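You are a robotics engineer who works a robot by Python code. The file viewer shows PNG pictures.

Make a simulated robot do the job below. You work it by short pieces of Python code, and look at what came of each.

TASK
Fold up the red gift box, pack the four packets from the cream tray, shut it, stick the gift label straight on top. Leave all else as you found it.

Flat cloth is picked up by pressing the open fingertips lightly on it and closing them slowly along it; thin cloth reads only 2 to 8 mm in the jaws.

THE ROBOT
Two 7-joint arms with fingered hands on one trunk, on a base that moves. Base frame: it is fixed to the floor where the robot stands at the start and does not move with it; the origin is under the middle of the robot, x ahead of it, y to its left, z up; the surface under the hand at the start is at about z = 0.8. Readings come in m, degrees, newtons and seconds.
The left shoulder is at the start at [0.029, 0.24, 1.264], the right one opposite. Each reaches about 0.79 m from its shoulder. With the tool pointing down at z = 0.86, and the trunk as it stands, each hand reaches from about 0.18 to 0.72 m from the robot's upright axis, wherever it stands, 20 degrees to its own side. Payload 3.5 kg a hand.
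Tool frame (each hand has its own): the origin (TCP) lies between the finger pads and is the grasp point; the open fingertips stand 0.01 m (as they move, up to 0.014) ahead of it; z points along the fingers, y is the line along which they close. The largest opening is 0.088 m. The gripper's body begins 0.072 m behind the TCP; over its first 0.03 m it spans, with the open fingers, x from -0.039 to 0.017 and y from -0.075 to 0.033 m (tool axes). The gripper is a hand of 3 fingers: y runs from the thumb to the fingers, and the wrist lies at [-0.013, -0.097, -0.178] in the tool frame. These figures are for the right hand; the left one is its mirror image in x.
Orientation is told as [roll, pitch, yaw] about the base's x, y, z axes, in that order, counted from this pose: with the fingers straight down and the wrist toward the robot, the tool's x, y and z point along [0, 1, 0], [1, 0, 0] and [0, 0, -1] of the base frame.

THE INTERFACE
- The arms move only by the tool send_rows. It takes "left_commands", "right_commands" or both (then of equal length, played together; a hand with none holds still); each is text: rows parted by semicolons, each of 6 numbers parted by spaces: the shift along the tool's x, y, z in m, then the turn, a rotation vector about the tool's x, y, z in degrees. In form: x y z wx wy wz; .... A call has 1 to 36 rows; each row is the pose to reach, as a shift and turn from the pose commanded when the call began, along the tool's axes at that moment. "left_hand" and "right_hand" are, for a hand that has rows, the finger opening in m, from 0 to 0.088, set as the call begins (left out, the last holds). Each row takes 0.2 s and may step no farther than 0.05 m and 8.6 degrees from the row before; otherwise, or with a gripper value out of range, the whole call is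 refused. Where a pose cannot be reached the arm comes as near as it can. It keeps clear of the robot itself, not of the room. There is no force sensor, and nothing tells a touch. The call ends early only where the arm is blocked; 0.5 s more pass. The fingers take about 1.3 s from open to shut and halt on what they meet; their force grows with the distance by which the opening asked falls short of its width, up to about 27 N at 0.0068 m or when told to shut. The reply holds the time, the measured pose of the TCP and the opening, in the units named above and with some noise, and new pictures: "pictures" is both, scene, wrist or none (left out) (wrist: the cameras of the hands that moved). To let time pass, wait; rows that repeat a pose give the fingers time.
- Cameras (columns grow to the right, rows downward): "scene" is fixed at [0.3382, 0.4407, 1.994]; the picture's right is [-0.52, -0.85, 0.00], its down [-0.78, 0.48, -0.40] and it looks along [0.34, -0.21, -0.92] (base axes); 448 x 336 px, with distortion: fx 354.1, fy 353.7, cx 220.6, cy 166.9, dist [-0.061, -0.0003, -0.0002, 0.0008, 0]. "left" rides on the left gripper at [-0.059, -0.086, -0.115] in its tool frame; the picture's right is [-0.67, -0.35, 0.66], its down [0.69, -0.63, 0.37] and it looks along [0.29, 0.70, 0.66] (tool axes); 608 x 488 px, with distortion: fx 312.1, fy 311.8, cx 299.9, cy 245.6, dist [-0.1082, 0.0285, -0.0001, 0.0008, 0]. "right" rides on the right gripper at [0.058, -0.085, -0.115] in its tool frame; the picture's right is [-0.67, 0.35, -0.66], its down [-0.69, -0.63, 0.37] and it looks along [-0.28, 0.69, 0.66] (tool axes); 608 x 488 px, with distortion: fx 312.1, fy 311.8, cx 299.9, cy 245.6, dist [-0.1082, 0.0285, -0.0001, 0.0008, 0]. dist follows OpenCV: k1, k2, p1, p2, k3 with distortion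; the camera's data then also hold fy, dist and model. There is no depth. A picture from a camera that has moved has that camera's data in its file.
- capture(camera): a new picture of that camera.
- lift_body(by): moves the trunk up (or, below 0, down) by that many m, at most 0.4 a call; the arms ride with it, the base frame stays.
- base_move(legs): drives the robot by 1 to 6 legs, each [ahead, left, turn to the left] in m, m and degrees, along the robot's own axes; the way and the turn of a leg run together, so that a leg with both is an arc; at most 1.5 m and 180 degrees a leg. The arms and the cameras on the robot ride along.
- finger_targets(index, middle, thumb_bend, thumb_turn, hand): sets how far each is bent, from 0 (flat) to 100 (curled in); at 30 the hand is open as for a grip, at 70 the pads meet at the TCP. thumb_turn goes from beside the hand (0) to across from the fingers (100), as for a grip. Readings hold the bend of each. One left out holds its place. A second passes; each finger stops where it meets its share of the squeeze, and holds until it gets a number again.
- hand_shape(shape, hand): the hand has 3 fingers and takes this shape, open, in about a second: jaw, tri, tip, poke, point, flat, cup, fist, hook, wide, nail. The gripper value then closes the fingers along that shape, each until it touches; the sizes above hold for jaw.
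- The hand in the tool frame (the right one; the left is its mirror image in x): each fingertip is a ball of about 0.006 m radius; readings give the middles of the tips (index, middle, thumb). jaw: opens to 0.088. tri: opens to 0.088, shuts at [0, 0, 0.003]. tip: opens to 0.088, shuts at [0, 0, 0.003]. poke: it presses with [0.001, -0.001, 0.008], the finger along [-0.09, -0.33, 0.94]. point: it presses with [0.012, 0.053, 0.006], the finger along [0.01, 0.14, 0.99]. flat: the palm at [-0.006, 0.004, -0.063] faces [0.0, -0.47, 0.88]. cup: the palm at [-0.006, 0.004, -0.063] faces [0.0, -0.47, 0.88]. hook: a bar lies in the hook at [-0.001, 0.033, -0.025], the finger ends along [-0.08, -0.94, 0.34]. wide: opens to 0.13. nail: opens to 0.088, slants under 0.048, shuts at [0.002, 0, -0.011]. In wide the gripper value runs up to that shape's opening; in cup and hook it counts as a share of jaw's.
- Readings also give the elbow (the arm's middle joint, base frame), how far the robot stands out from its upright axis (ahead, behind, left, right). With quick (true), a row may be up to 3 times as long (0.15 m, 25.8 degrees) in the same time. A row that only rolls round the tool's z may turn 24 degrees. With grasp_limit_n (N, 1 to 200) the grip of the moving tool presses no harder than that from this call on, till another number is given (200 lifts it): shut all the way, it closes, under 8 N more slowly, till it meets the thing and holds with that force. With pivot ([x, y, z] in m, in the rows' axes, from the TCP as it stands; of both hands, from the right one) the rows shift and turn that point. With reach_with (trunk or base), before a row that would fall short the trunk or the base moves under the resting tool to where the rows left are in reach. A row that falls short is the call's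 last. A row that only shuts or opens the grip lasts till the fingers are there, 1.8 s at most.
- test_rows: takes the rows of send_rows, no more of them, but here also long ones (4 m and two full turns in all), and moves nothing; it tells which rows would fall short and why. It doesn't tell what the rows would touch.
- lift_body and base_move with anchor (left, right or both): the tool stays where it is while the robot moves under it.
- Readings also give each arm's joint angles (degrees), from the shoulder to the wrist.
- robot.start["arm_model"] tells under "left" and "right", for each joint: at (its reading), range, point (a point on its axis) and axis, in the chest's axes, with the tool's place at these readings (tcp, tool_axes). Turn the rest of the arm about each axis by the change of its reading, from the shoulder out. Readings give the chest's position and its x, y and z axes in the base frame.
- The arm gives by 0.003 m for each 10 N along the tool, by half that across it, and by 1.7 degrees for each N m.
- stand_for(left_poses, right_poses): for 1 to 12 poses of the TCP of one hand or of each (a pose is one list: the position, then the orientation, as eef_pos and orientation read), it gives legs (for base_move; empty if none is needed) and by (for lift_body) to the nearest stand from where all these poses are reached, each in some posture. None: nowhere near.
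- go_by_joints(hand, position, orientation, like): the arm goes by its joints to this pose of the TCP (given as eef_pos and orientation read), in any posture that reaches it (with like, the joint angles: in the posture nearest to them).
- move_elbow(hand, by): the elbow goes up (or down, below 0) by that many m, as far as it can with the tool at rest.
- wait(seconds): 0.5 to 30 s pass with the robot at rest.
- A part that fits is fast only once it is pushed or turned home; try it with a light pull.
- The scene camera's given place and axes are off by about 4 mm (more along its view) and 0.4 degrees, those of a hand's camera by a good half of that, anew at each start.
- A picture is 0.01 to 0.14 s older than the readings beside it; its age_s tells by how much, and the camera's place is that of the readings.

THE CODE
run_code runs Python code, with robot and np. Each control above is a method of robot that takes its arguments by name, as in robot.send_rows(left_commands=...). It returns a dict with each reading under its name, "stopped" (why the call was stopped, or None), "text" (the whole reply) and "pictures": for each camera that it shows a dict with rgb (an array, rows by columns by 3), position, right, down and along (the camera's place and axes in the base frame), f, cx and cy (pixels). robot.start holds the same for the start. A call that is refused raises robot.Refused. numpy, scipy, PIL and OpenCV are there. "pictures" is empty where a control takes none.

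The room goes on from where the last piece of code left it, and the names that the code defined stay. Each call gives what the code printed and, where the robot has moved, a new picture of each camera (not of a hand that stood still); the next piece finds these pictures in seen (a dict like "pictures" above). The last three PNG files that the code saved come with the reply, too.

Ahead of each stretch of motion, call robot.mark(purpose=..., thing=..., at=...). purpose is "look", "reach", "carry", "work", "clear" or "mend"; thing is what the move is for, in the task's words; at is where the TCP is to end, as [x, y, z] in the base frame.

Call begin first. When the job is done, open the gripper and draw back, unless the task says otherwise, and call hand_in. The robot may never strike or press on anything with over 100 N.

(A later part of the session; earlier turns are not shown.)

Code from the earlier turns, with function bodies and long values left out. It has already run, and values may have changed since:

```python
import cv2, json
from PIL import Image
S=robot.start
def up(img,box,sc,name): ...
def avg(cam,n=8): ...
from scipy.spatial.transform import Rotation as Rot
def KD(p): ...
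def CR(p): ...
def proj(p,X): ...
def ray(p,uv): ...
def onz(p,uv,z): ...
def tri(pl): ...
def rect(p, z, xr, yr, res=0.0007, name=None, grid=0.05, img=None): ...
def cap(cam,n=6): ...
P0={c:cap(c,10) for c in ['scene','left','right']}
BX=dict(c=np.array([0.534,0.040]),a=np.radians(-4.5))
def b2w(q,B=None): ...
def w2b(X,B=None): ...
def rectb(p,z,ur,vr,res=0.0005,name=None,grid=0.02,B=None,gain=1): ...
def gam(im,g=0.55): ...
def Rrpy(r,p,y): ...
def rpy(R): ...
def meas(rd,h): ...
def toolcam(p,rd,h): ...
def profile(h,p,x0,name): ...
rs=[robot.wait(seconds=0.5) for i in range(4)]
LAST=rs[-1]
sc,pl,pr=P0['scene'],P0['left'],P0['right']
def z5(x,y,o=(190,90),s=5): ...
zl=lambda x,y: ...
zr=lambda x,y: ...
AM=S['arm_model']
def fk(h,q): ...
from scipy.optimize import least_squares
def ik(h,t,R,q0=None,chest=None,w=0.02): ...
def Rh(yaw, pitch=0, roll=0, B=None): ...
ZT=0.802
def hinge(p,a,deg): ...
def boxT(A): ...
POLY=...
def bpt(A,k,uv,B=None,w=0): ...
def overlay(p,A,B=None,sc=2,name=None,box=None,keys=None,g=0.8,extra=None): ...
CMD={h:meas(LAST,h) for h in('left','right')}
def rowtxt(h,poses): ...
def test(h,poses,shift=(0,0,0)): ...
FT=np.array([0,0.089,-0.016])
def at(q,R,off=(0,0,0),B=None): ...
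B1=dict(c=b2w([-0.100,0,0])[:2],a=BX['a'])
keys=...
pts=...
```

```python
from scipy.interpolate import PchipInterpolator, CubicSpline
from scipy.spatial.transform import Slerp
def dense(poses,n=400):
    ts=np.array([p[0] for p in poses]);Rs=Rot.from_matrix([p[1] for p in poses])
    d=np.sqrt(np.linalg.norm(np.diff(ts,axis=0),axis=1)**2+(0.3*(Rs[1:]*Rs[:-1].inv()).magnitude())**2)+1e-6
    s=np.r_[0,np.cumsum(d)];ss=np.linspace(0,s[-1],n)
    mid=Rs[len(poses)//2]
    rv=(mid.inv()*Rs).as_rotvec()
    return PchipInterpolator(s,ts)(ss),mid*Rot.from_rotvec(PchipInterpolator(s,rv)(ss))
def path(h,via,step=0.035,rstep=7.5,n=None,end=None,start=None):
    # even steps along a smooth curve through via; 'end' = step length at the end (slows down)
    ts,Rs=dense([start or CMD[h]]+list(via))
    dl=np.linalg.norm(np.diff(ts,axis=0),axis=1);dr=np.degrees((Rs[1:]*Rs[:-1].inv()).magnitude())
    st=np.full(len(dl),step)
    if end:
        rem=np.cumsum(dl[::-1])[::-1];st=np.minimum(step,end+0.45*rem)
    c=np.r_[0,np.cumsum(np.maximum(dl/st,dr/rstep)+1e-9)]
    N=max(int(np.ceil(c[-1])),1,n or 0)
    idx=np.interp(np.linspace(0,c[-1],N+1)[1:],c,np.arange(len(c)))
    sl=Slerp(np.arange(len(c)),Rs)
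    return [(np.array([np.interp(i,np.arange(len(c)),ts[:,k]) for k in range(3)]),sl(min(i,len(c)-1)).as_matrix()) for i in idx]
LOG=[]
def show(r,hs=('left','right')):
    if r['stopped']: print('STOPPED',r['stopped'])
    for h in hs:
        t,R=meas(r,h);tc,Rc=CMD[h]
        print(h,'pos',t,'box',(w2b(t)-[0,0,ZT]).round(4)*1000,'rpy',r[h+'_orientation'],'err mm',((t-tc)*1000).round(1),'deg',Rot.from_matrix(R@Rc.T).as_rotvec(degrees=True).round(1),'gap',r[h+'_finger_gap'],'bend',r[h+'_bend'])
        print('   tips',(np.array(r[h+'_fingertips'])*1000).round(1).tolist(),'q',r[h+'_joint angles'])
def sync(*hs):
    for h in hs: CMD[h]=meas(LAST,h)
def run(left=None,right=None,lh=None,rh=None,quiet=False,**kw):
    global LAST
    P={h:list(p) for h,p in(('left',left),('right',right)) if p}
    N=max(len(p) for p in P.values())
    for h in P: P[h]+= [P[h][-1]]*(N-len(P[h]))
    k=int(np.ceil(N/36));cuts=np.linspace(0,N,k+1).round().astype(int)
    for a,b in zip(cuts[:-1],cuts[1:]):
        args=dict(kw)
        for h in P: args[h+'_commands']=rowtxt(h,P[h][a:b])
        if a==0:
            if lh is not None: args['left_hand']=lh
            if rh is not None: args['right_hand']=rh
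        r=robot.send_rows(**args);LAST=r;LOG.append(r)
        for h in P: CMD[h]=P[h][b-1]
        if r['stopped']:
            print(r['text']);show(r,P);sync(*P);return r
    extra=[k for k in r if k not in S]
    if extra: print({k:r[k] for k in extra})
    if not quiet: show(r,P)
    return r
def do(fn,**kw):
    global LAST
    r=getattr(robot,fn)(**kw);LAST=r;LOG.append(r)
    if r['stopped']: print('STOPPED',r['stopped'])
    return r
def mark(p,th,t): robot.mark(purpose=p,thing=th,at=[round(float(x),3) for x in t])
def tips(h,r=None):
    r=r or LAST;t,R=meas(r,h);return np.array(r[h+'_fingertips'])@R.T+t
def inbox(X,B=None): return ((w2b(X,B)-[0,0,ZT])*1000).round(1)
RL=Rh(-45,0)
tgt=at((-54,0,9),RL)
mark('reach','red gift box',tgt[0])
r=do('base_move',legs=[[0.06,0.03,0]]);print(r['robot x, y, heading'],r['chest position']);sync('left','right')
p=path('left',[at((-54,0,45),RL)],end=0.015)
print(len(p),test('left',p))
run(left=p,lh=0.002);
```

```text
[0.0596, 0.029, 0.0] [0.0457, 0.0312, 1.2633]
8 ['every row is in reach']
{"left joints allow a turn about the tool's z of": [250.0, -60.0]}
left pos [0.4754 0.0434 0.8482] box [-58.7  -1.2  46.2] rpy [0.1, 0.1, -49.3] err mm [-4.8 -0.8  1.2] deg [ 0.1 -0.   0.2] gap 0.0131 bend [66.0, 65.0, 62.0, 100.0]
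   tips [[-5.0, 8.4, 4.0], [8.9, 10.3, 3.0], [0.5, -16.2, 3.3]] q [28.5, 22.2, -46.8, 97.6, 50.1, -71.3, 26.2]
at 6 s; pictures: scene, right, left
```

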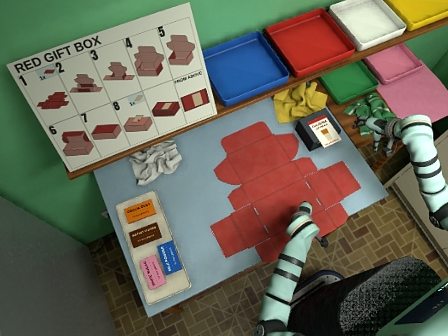

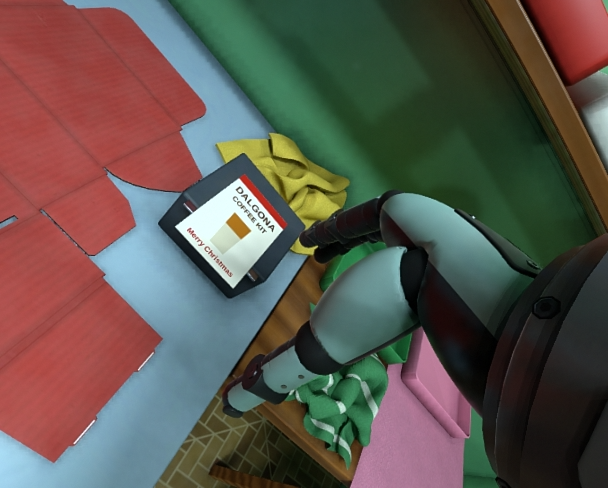

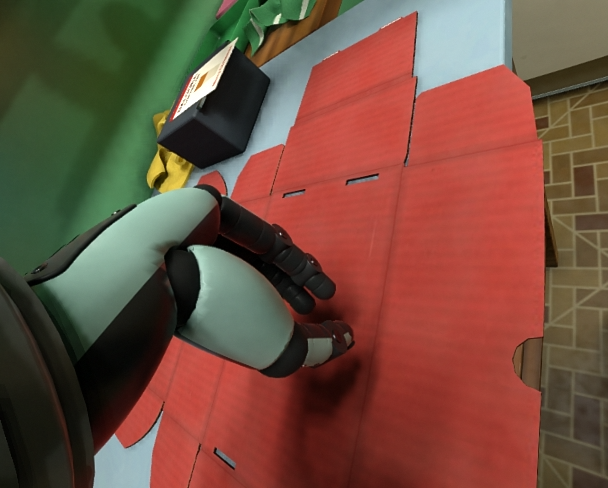

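```python
for r in LOG[-2:]: print(r['clock'],r['left_eef_pos'],r['left_orientation'],r['right_eef_pos'],r['robot x, y, heading'],r['chest position'])
r=do('wait',seconds=0.5);show(r);print(r['robot x, y, heading'],r['chest position'])
P1={c:cap(c,4) for c in['scene','left','right']}
for h in('left','right'): print(toolcam(P1[h],LAST,h)['position'])
overlay(P1['left'],{},name='a.png',extra=tips('left'));overlay(P1['right'],{},name='b.png',extra=tips('right'));
overlay(P1['scene'],{},sc=4,name='c.png',extra=np.r_[tips('left'),tips('right')],box=(190,90,448,300));
```

```text
3.6 [0.4499, 0.1442, 1.0538] [0.0, 0.2, 0.0] [0.5652, -0.236, 0.9995] [0.0596, 0.029, 0.0] [0.0457, 0.0312, 1.2633]
6.4 [0.4754, 0.0434, 0.8482] [0.1, 0.1, -49.3] [0.5635, -0.2366, 0.9999] [0.0592, 0.0289, 0.0] [0.0441, 0.0297, 1.2638]
left pos [0.4754 0.0434 0.8482] box [-58.7  -1.2  46.2] rpy [0.1, 0.1, -49.3] err mm [-4.8 -0.8  1.2] deg [ 0.1 -0.   0.2] gap 0.0021 bend [70.0, 69.0, 69.0, 100.0]
   tips [[-5.1, 6.5, 3.0], [8.9, 6.2, 3.1], [-0.8, -8.1, 1.6]] q [28.5, 22.2, -46.8, 97.6, 50.1, -71.3, 26.2]
right pos [ 0.5636 -0.2366  0.9998] box [  51.2 -273.4  197.8] rpy [0.1, 0.1, 0.0] err mm [-1.6 -0.6  0.3] deg [ 0.1 -0.1 -0. ] gap 0.0874 bend [30.0, 30.0, 30.0, 97.0]
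   tips [[5.1, 49.0, 2.4], [-9.2, 49.6, 3.2], [0.0, -51.4, 1.2]] q [25.7, 14.2, 5.5, 109.3, 51.3, -117.7, 45.7]
[0.0592, 0.0289, 0.0] [0.0441, 0.0297, 1.2638]
[-0.0566 -0.0863 -0.1163]
[ 0.0568 -0.0856 -0.116 ]
at 7 s; pictures: scene, left, a.png, b.png, c.png
```

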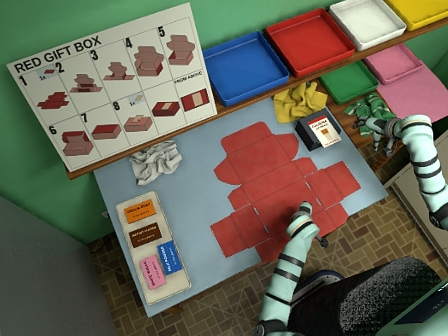

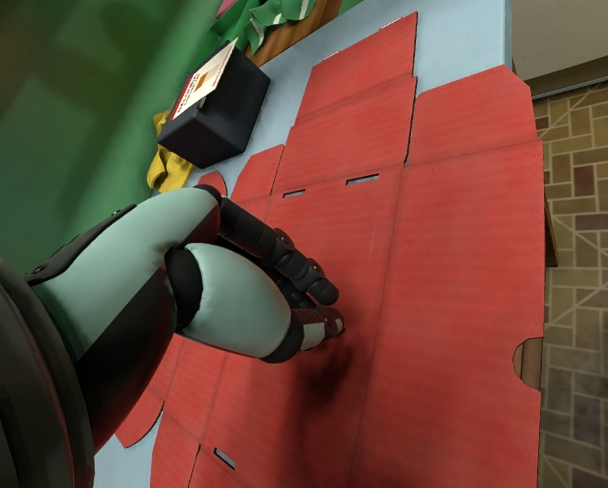

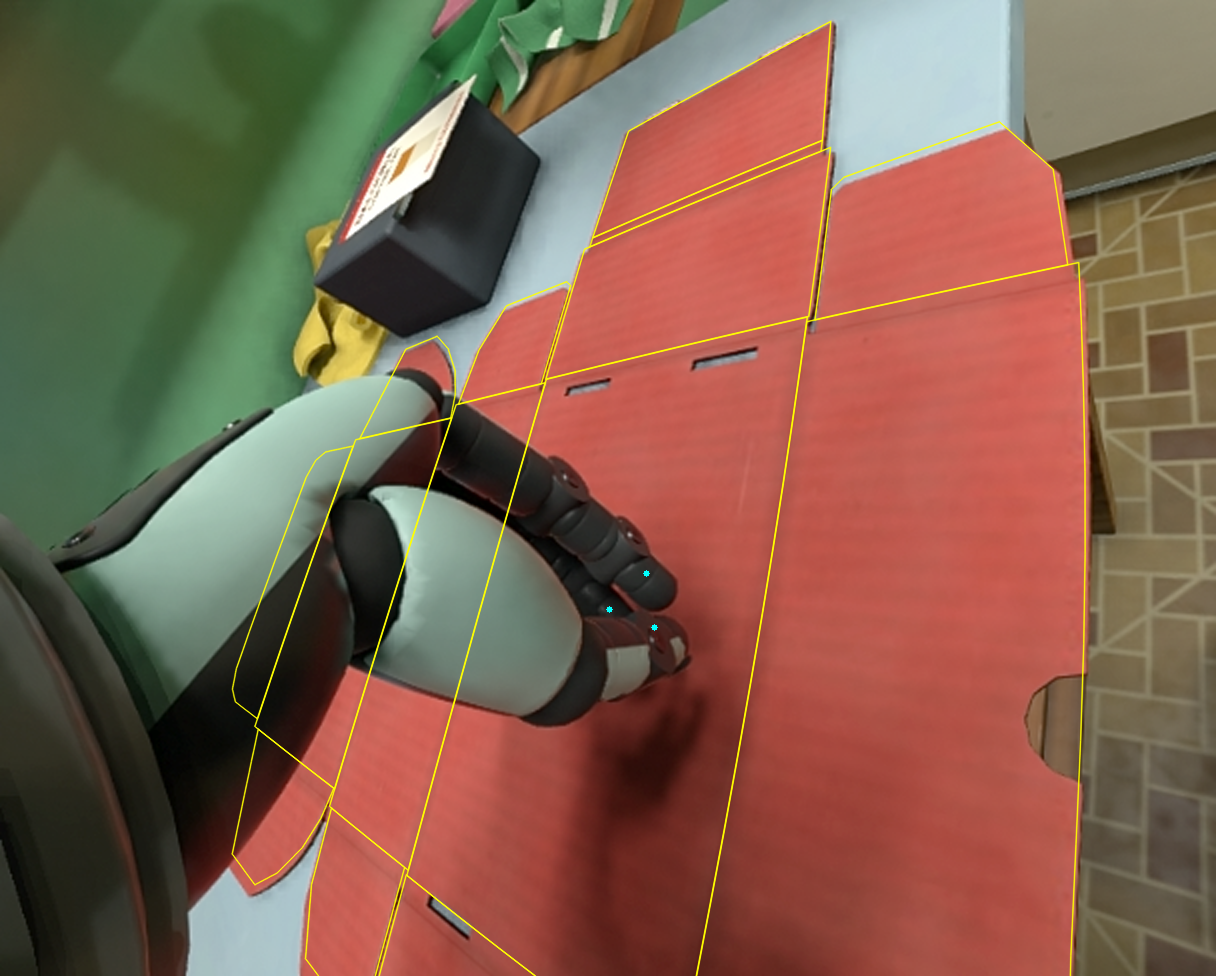

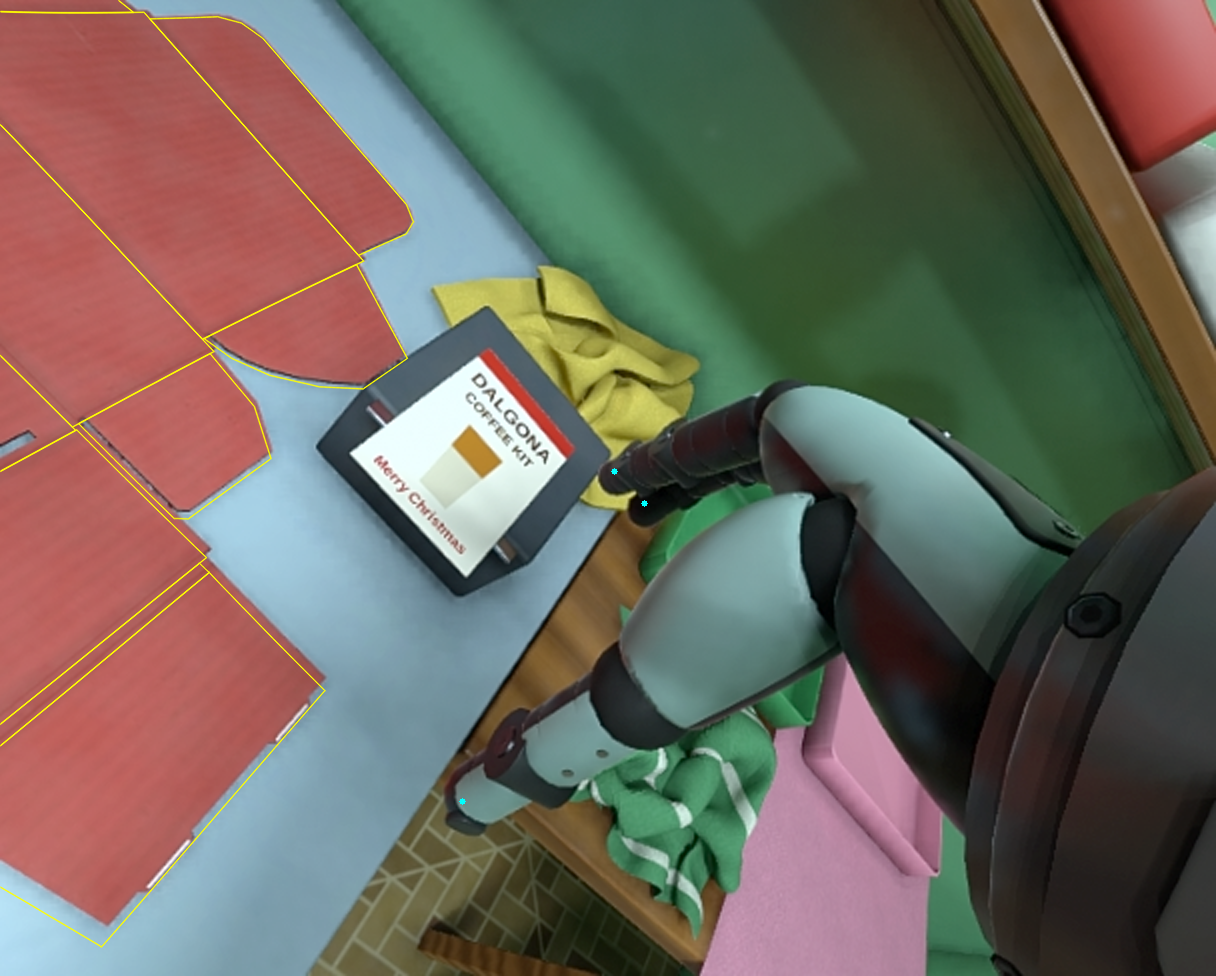

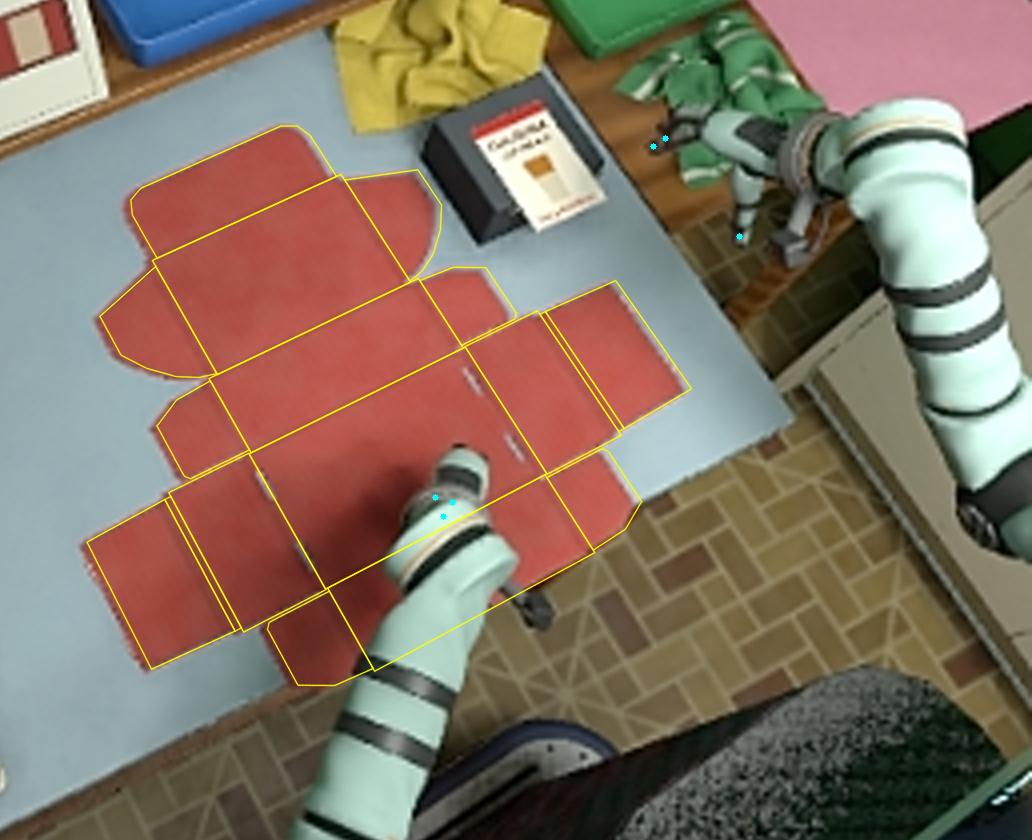

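```python
from scipy.ndimage import map_coordinates
CAL={c:np.zeros(6) for c in('scene','left','right')}
def corr(p,x):
    # x: shift (mm) and turn (deg) in the camera's own axes
    R=CR(p);q=dict(p);q['position']=p['position']+R.T@(x[:3]/1000)
    R2=(R.T@Rot.from_rotvec(np.radians(x[3:])).as_matrix()).T
    q['right'],q['down'],q['along']=R2;return q
def redness(im):
    im=im.astype(float);return cv2.GaussianBlur(im[...,0]-0.5*(im[...,1]+im[...,2]),(0,0),0.5)
# straight outline edges: (axis fixed, name of dimension, sign, range along the other axis)
DIM=dict(tuck=347,tv=97,flap=171,ear=173,inn=275,front=146,outu=68,s0=104.5,s1=109.5,sa=21.5,sb=49)
ED=[('u','tuck',1,(-70,70),1),('u','front',-1,(20,105),1),('u','front',-1,(-105,-20),1)]
for s in(1,-1):
    ED+=[('v','tv',s,(282,320),1),('v','flap',s,(208,240),1),('v','ear',s,(80,122),1),('v','ear',s,(-118,-80),1),('v','inn',s,(-17,17),1),
         ('u','outu',1,(s*178,s*189),1),('u','outu',-1,(s*178,s*189),1)]
def edgepts(D,e,n=8):
    ax,k,s,rg,_=e;a=np.linspace(*rg,n);b=np.full(n,s*D[k])
    q=np.c_[b,a] if ax=='u' else np.c_[a,b];nv=np.array([s,0.]) if ax=='u' else np.array([0.,s])
    return q,nv
views=[('scene',P0['scene']),('left',P0['left']),('right',P0['right']),('left',P1['left']),('right',P1['right'])]
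obs=[]
for vi,(c,p) in enumerate(views):
    Rn=redness(p['rgb'])
    for ei,e in enumerate(ED):
        q,nv=edgepts(DIM,e)
        for qq in q:
            d=np.linspace(-14,14,113)
            uv=proj(p,b2w(np.c_[(qq+d[:,None]*nv)/1000,np.full(len(d),ZT)]))
            if (uv<2).any() or (uv[:,0]>p['rgb'].shape[1]-3).any() or (uv[:,1]>p['rgb'].shape[0]-3).any(): continue
            f=map_coordinates(Rn,[uv[:,1],uv[:,0]],order=1);g=map_coordinates(p['rgb'][...,2].astype(float),[uv[:,1],uv[:,0]],order=1)
            hi,lo=f[:15].mean(),f[-15:].mean()
            if hi<55 or hi-lo<45 or (g[-15:].mean()<90 and e[1]!='front'): continue
            i=np.argmax(f<(hi+lo)/2)
            if i>0: obs.append((vi,ei,uv[i-1]+(uv[i]-uv[i-1])*(f[i-1]-(hi+lo)/2)/(f[i-1]-f[i])))
print(len(obs),np.bincount([o[0] for o in obs]))
names=list(DIM)
fing=[(1,P0['left'],tips('left',S)[:2],[(297.5,238),(280,254)]),(2,P0['right'],tips('right',S)[:2],[(307.5,238.7),(322.5,254.5)]),(3,P1['left'],tips('left')[:1],[(327,292)])]
def res(x):
    cal={'scene':x[0:6],'left':x[6:12],'right':x[12:18]};B=dict(c=BX['c']+x[18:20]/1000,a=BX['a']+np.radians(x[20]));z=ZT+x[21]/1000
    D={k:DIM[k]+x[22+i] for i,k in enumerate(names)};ps=[corr(p,cal[c]) for c,p in views];out=[]
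    for vi in range(len(views)):
        oo=[o for o in obs if o[0]==vi];X=w2b(onz(ps[vi],[o[2] for o in oo],z),B)*1000
        for o,q in zip(oo,X):
            ax,k,s,_,_=ED[o[1]];out.append(((q[0] if ax=='u' else q[1])-s*D[k])/(1.5 if vi==0 else 1.0))
    for vi,p,X,uv in fing: out+=list(((proj(ps[vi],X)-np.array(uv))/2.5).ravel())
    pr=np.r_[x[0:3]/4,x[3:6]/0.4,x[6:9]/2.3,x[9:12]/0.25,x[12:15]/2.3,x[15:18]/0.25]*2
    return np.r_[out,pr,x[22:]/3]
s=least_squares(res,np.zeros(22+len(names)),loss='soft_l1');x=s.x
print(x[:18].reshape(3,6).round(2),x[18:22],dict(zip(names,x[22:].round(1))),np.std(s.fun[:len(obs)]))
```

```text
342 [121  82  41  57  41]
[[ 0.63 -0.92  1.97  0.12 -0.01  0.11]
 [-2.03 -0.88  6.36 -0.01 -0.04  0.08]
 [ 0.66  0.12 -3.65 -0.03  0.11  0.25]] [ 4.2687  3.7396 -0.1676  0.0437] {'tuck': np.float64(0.2), 'tv': np.float64(0.6), 'flap': np.float64(-0.2), 'ear': np.float64(-0.3), 'inn': np.float64(0.0), 'front': np.float64(-1.2), 'outu': np.float64(0.0), 's0': np.float64(0.0), 's1': np.float64(0.0), 'sa': np.float64(0.0), 'sb': np.float64(0.0)} 0.5681597222702017
at 7 s; pictures: none, as the robot has not moved
```

```python
CAL={'scene':x[0:6].copy(),'left':x[6:12].copy(),'right':x[12:18].copy()}
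BX=dict(c=BX['c']+x[18:20]/1000,a=BX['a']+np.radians(x[20]));B0=dict(BX)
_cap=cap
def cap(c,n=4): return corr(_cap(c,n),CAL[c])
for P in(P0,P1):
    for c in P: P[c]=corr(P[c],CAL[c])
print(BX)
for nm,p in(('l0',P0['left']),('l1',P1['left'])):
    rectb(p,0.8005,(-0.16,-0.06),(-0.36,0.36),0.0005,nm+'.png')
sync('left','right')
RL=Rh(-45,0)
tgt=at((-54,0,6),RL);mark('reach','red gift box',tgt[0])
run(left=path('left',[at((-54,0,20),RL),tgt],step=0.015,end=0.003));
print(inbox(tips('left')))
```

```text
{'c': array([0.5383, 0.0437]), 'a': np.float64(-0.08146560527190222)}
{"left joints allow a turn about the tool's z of": [100.0, -60.0]}
left pos [0.4866 0.0479 0.8133] box [-51.8  -0.1  11.3] rpy [0.1, -0.4, -49.8] err mm [ 2.2 -0.2  5.3] deg [-0.2 -0.3 -0.1] gap 0.0034 bend [70.0, 69.0, 69.0, 100.0]
   tips [[-5.0, 7.4, 2.9], [8.8, 7.6, 2.9], [-0.8, -8.1, 1.6]] q [28.4, 21.2, -48.0, 89.1, 48.7, -62.1, 19.0]
[[-50.1  -8.8   8.4]
 [-40.2   0.8   8.5]
 [-58.1   5.1   9.6]]
at 9 s; pictures: scene, left, l0.png, l1.png
```

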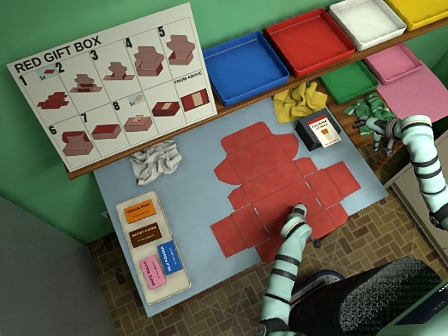

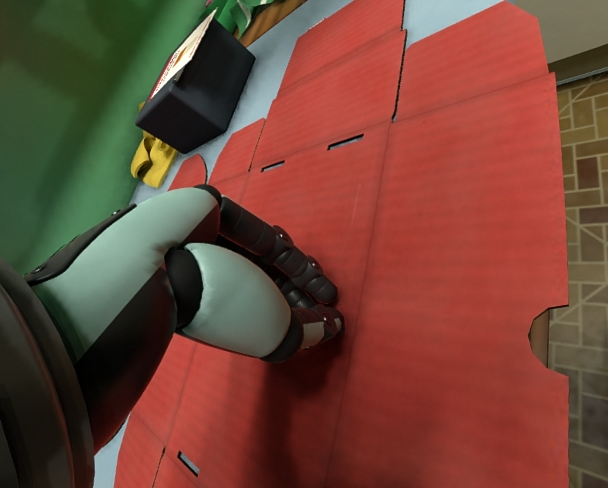

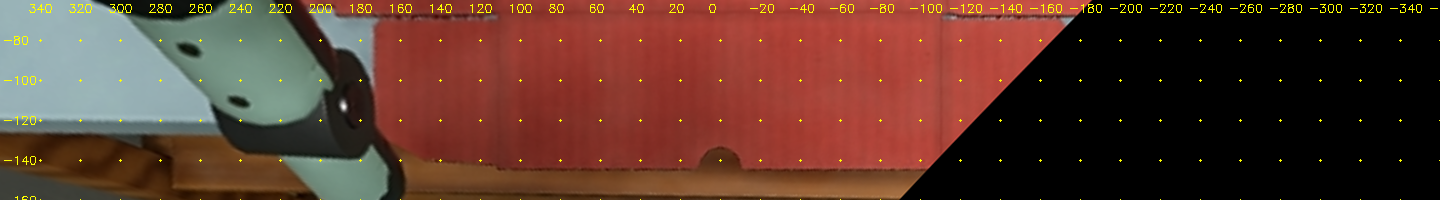

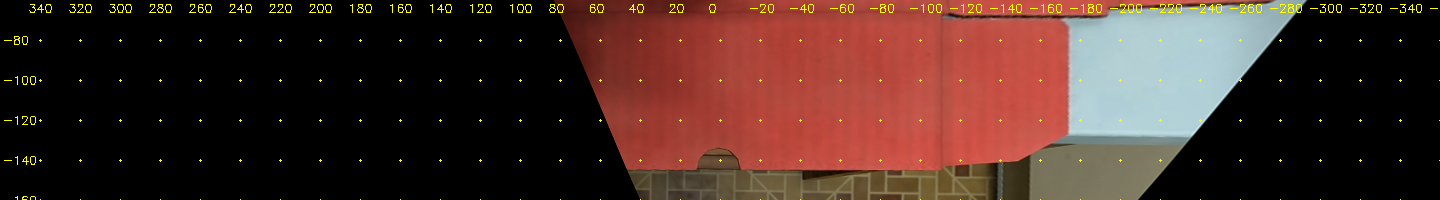

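```python
B1=dict(c=b2w([-0.106,0,0])[:2],a=BX['a'])
tgt=at((-54,0,9),RL,B=B1);mark('work','red gift box',tgt[0])
p=path('left',[at((-58,0,9),RL),tgt],step=0.012,end=0.006);print(len(p),test('left',p))
run(left=p);
mark('reach','red gift box',at((175,-95,30),Rh(82,-13),FT,B1)[0])
r=do('hand_shape',shape='flat',hand='right');show(r)
P2={c:cap(c) for c in['scene','left','right']}
overlay(P2['left'],{},B1,name='a.png',extra=tips('left'));overlay(P2['right'],{},B1,name='b.png',extra=tips('right'));
overlay(P2['scene'],{},B1,sc=4,name='c.png',extra=np.r_[tips('left'),tips('right')],box=(190,90,448,336));
```

```text
10 ['every row is in reach']
{"left joints allow a turn about the tool's z of": [280.0, -50.0]}
left pos [0.3832 0.0573 0.812 ] box [-155.7    0.9   10. ] rpy [0.2, -0.3, -49.7] err mm [4.4 0.5 1. ] deg [-0.1 -0.3 -0. ] gap 0.0031 bend [70.0, 70.0, 69.0, 100.0]
   tips [[-4.1, 5.7, 2.9], [8.8, 7.6, 2.9], [-0.8, -8.1, 1.6]] q [13.5, 25.4, -50.5, 109.2, 37.7, -68.6, 27.9]
left pos [0.3836 0.0571 0.8119] box [-155.2    0.7    9.9] rpy [0.1, -0.3, -49.7] err mm [4.8 0.3 0.9] deg [-0.2 -0.3 -0. ] gap 0.0031 bend [70.0, 70.0, 69.0, 100.0]
   tips [[-4.1, 5.7, 2.9], [8.8, 7.6, 2.9], [-0.8, -8.1, 1.6]] q [13.6, 25.3, -50.5, 109.1, 37.8, -68.6, 27.9]
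right pos [ 0.5631 -0.2373  0.9996] box [  47.6 -278.1  197.6] rpy [0.1, 0.1, 0.0] err mm [-0.5 -0.7 -0.2] deg [0. 0. 0.] gap 0.0 bend [4.0, 4.0, 32.0, 12.0]
   tips [[9.2, 76.3, -15.4], [-9.3, 85.2, -11.8], [42.1, 42.1, -36.9]] q [25.8, 14.2, 5.5, 109.1, 51.3, -117.7, 45.7]
at 12 s; pictures: scene, right, left, a.png, b.png, c.png
```

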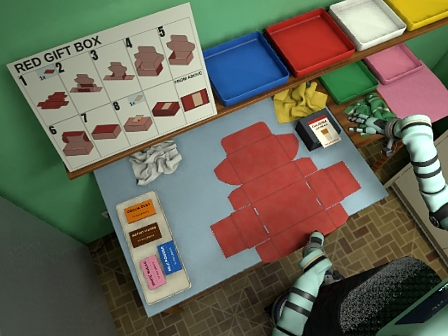

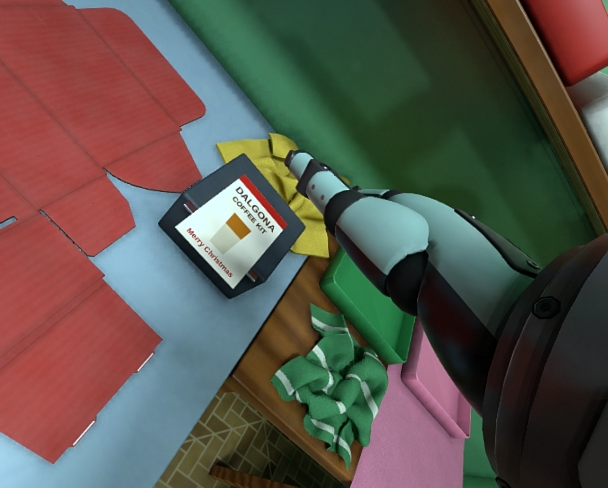

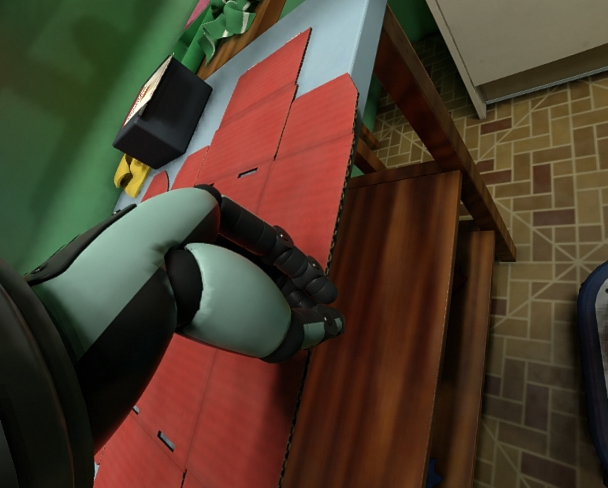

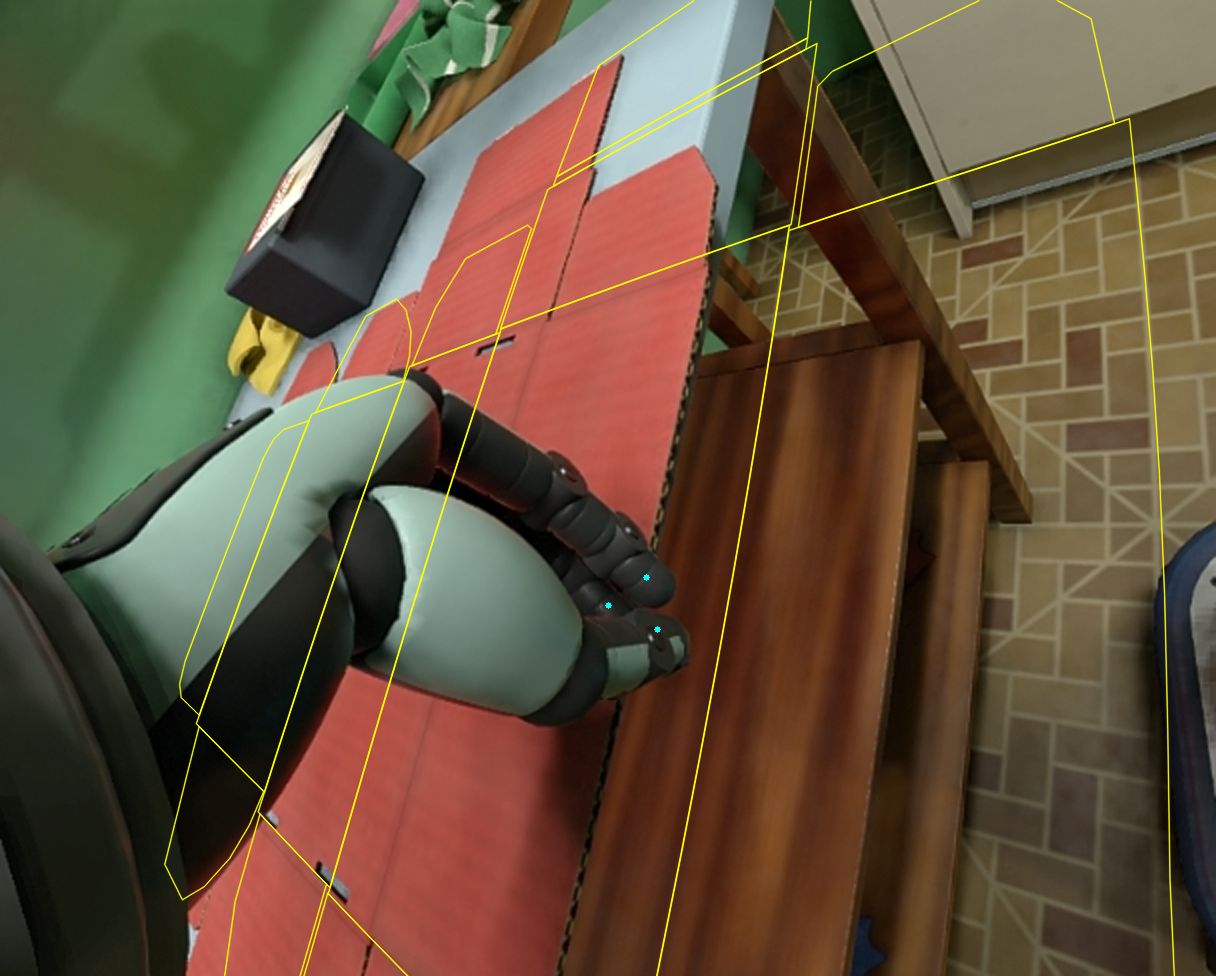

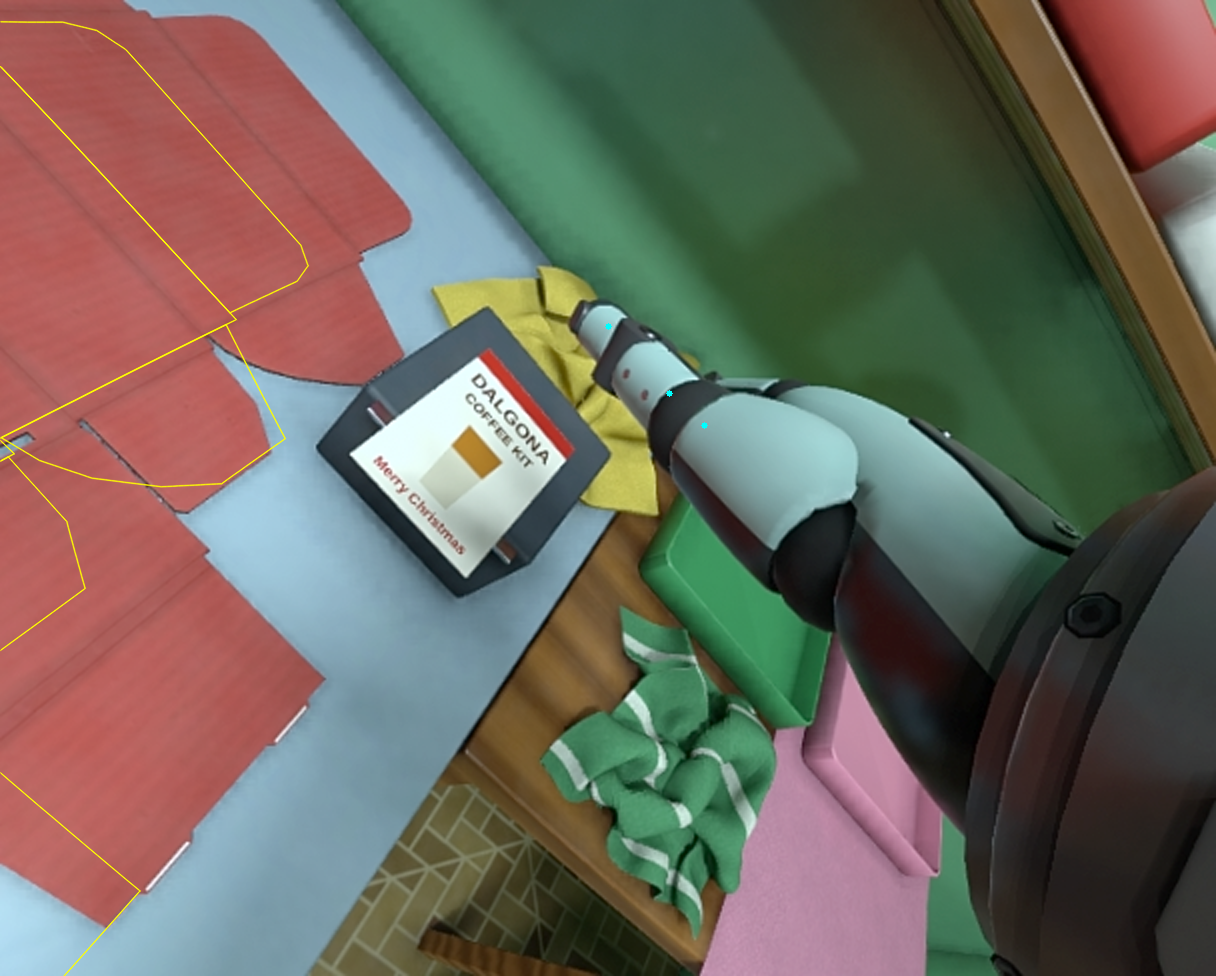

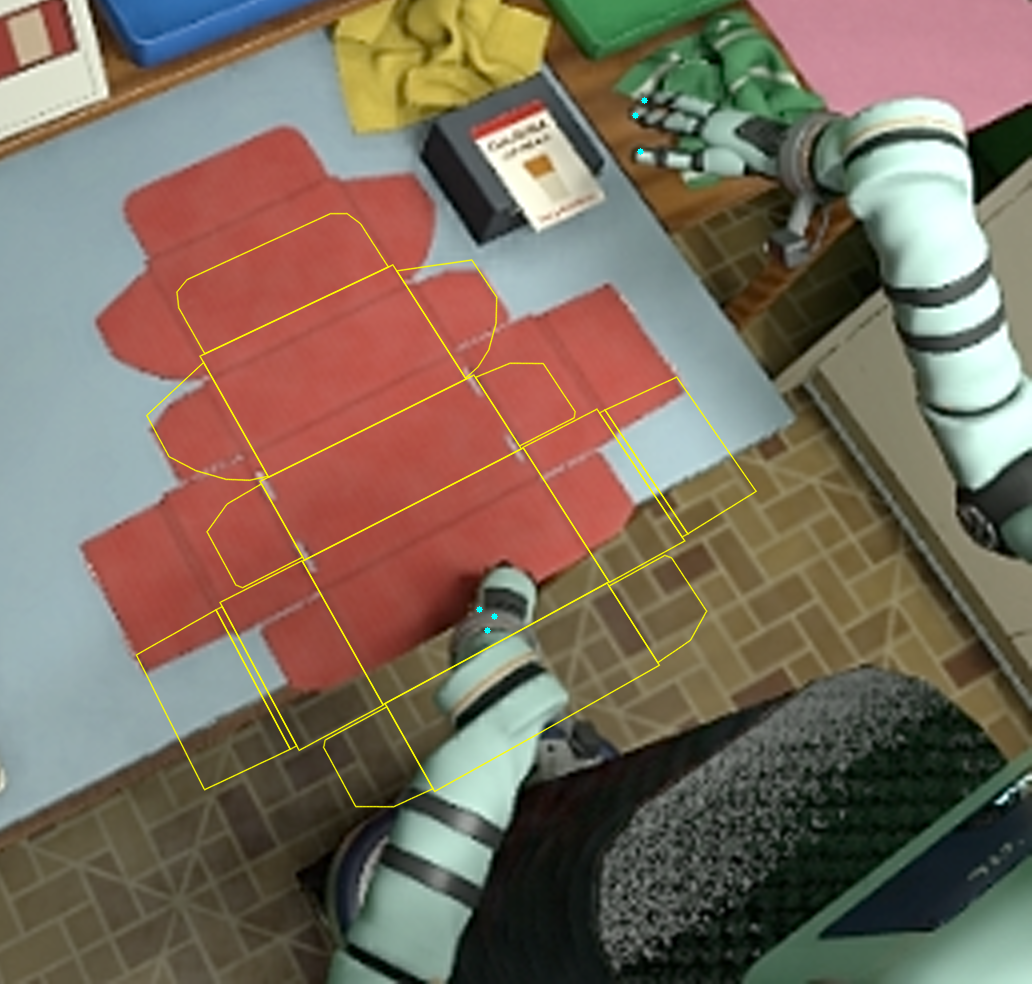

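```python
up(gam(P2['left']['rgb']),(250,300,370,488),6,'a.png')
overlay(P2['left'],{},BX,name='b.png',extra=tips('left'))
p=P2['left']
for r in LOG:
    cp,cR=np.array(r['chest position']),np.array(r['chest axes']).T
    print([((cR@fk(h,r[h+'_joint angles'])[0]+cp-r[h+'_eef_pos'])*1000).round(1) for h in('left','right')],cp)
# table edge top/bottom
print(inbox(onz(p,[(362,80),(366,30)],0.80)))
for uv in[(377,50),(368,95)]:
    d=ray(p,uv)[0];o=w2b(p['position']);dd=w2b(p['position']+d)-o;print((o+dd*(-0.126-o[0])/dd[0]))
```

```text
[array([-2. ,  1.1,  2.2]), array([-1.4,  1.3,  2.3])] [0.0457 0.0312 1.2633]
[array([-0.2,  0.5,  4.2]), array([-0.7, -0.1,  3. ])] [0.0441 0.0297 1.2638]
[array([-0.3,  0.5,  4.1]), array([-0.8, -0.1,  3. ])] [0.0441 0.0297 1.2638]
[array([-2.6,  1.4,  0.7]), array([-2.1,  1.7,  1.5])] [0.0412 0.0304 1.2627]
[array([-1.3,  2.1,  2.3]), array([-1.3,  2.2,  3.1])] [0.0423 0.0309 1.2638]
[array([-1.2,  1.5,  2.6]), array([-1.2,  1.8,  3.2])] [0.0426 0.0309 1.2638]
[[-142.7 -155.7   -2. ]
 [-136.2 -213.    -2. ]]
[-0.126  -0.23    0.7699]
[-0.126  -0.1763  0.7703]
at 12 s; pictures: a.png, b.png
```

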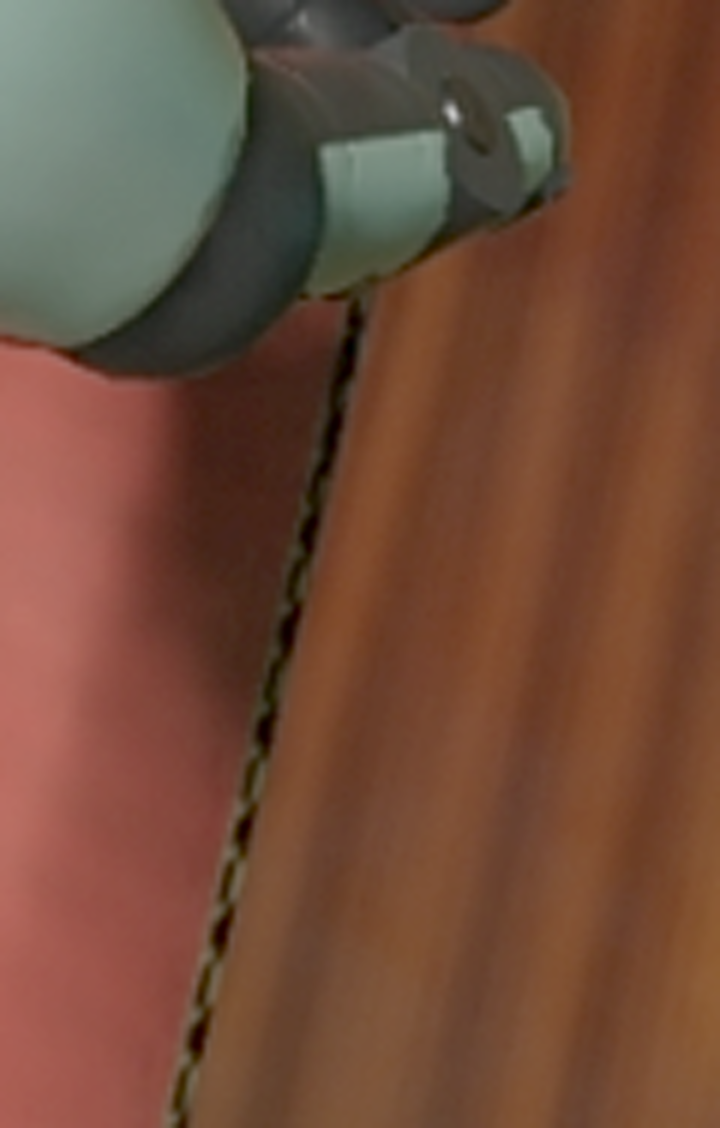

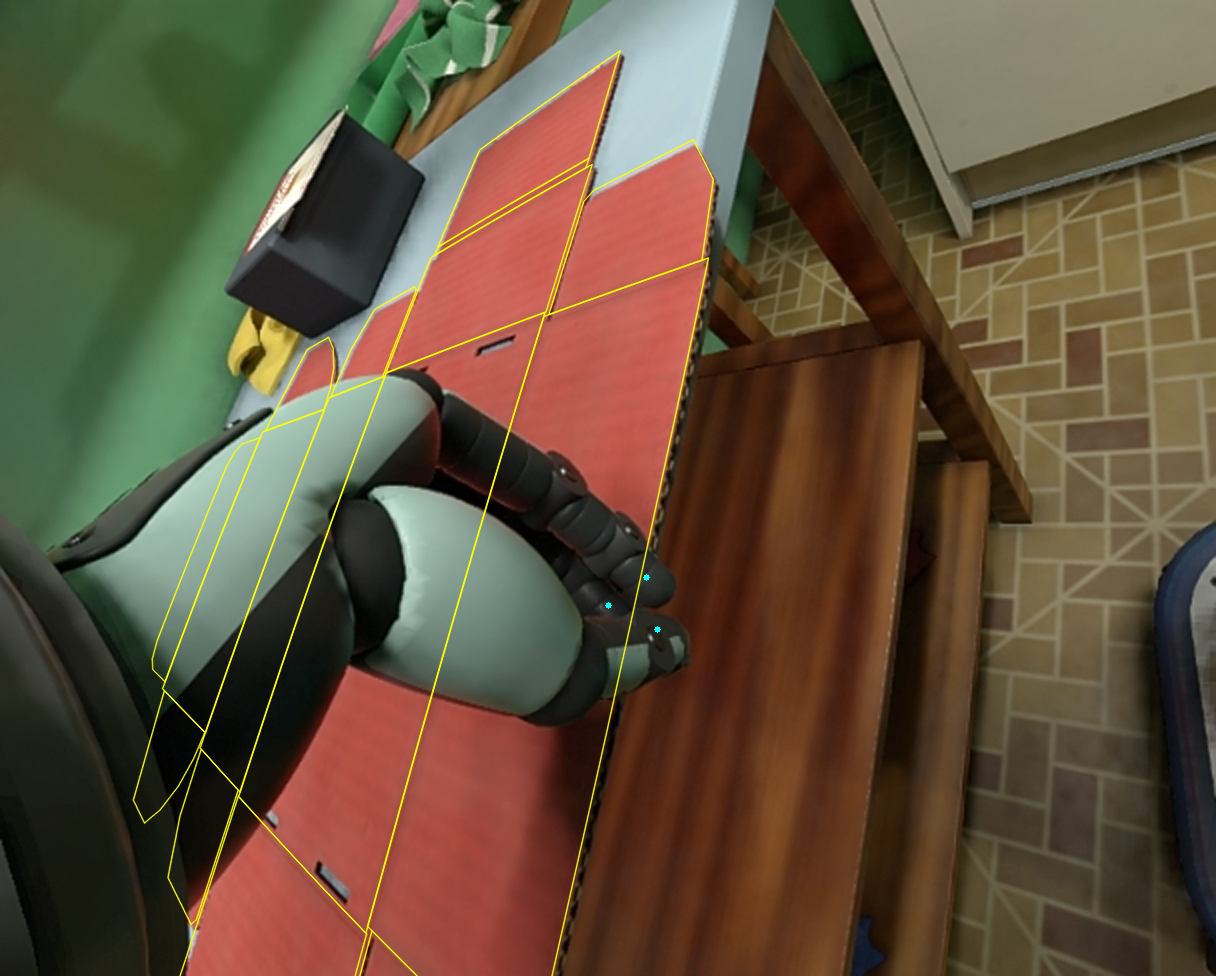

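```python
sync('right')
MT={'right':np.array([-0.0093,0.0852,-0.0118]),'left':np.array([0.0093,0.0852,-0.0118])}
RR=Rh(50,-13)
pl_=path('left',[at((-140,3,28),RL),at((5,18,30),RL),at((24,20,20),RL),at((25,20,7.5),RL)],step=0.03,end=0.003)
pr_=path('right',[at((-60,-170,150),Rh(30,-8),MT['right']),at((-160,-85,30),RR,MT['right']),at((-166,-80,-12),RR,MT['right']),at((-141,-56,-18),RR,MT['right'])],step=0.04,end=0.008)
print(len(pl_),len(pr_),test('left',pl_),test('right',pr_))
mark('reach','red gift box',pr_[-1][0])
run(left=pl_,right=pr_);print(inbox(tips('left')),inbox(tips('right')))
P3={c:cap(c) for c in['scene','left','right']}
overlay(P3['left'],{},name='a.png',extra=np.r_[tips('left'),tips('right')]);overlay(P3['right'],{},name='b.png',extra=np.r_[tips('left'),tips('right')]);
```

```text
11 14 ['every row is in reach'] ['every row is in reach']
{"left joints allow a turn about the tool's z of": [50.0, -80.0], "right joints allow a turn about the tool's z of": [20.0, -330.0]}
left pos [0.5694 0.0615 0.8132] box [29.6 20.2 11.2] rpy [0.0, 0.0, -49.8] err mm [ 4.6 -0.1  3.7] deg [ 0.   0.  -0.1] gap 0.0021 bend [70.0, 70.0, 69.0, 100.0]
   tips [[-4.1, 5.7, 2.9], [8.8, 7.6, 2.9], [0.1, -6.7, 1.3]] q [39.7, 18.0, -45.7, 68.2, 60.3, -54.9, 3.9]
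right pos [ 0.3284 -0.0509  0.7535] box [-201.5 -111.4  -48.5] rpy [0.0, -12.7, 45.1] err mm [-1.7  0.3  0.2] deg [-0.2  0.2 -0.2] gap 0.0 bend [3.0, 1.0, 70.0, 0.0]
   tips [[8.8, 77.1, -16.1], [-7.9, 87.6, -15.2], [34.3, 47.7, -40.5]] q [-18.0, 15.6, -28.8, 105.9, 40.5, -41.1, -22.8]
[[30.7 13.3  8.3]
 [41.2 21.1  8.3]
 [24.9 25.1  9.9]] [[-161.9  -51.   -15.8]
 [-142.4  -53.8  -14.4]
 [-203.4  -60.5    1.5]]
at 15 s; pictures: scene, right, left, a.png, b.png
```

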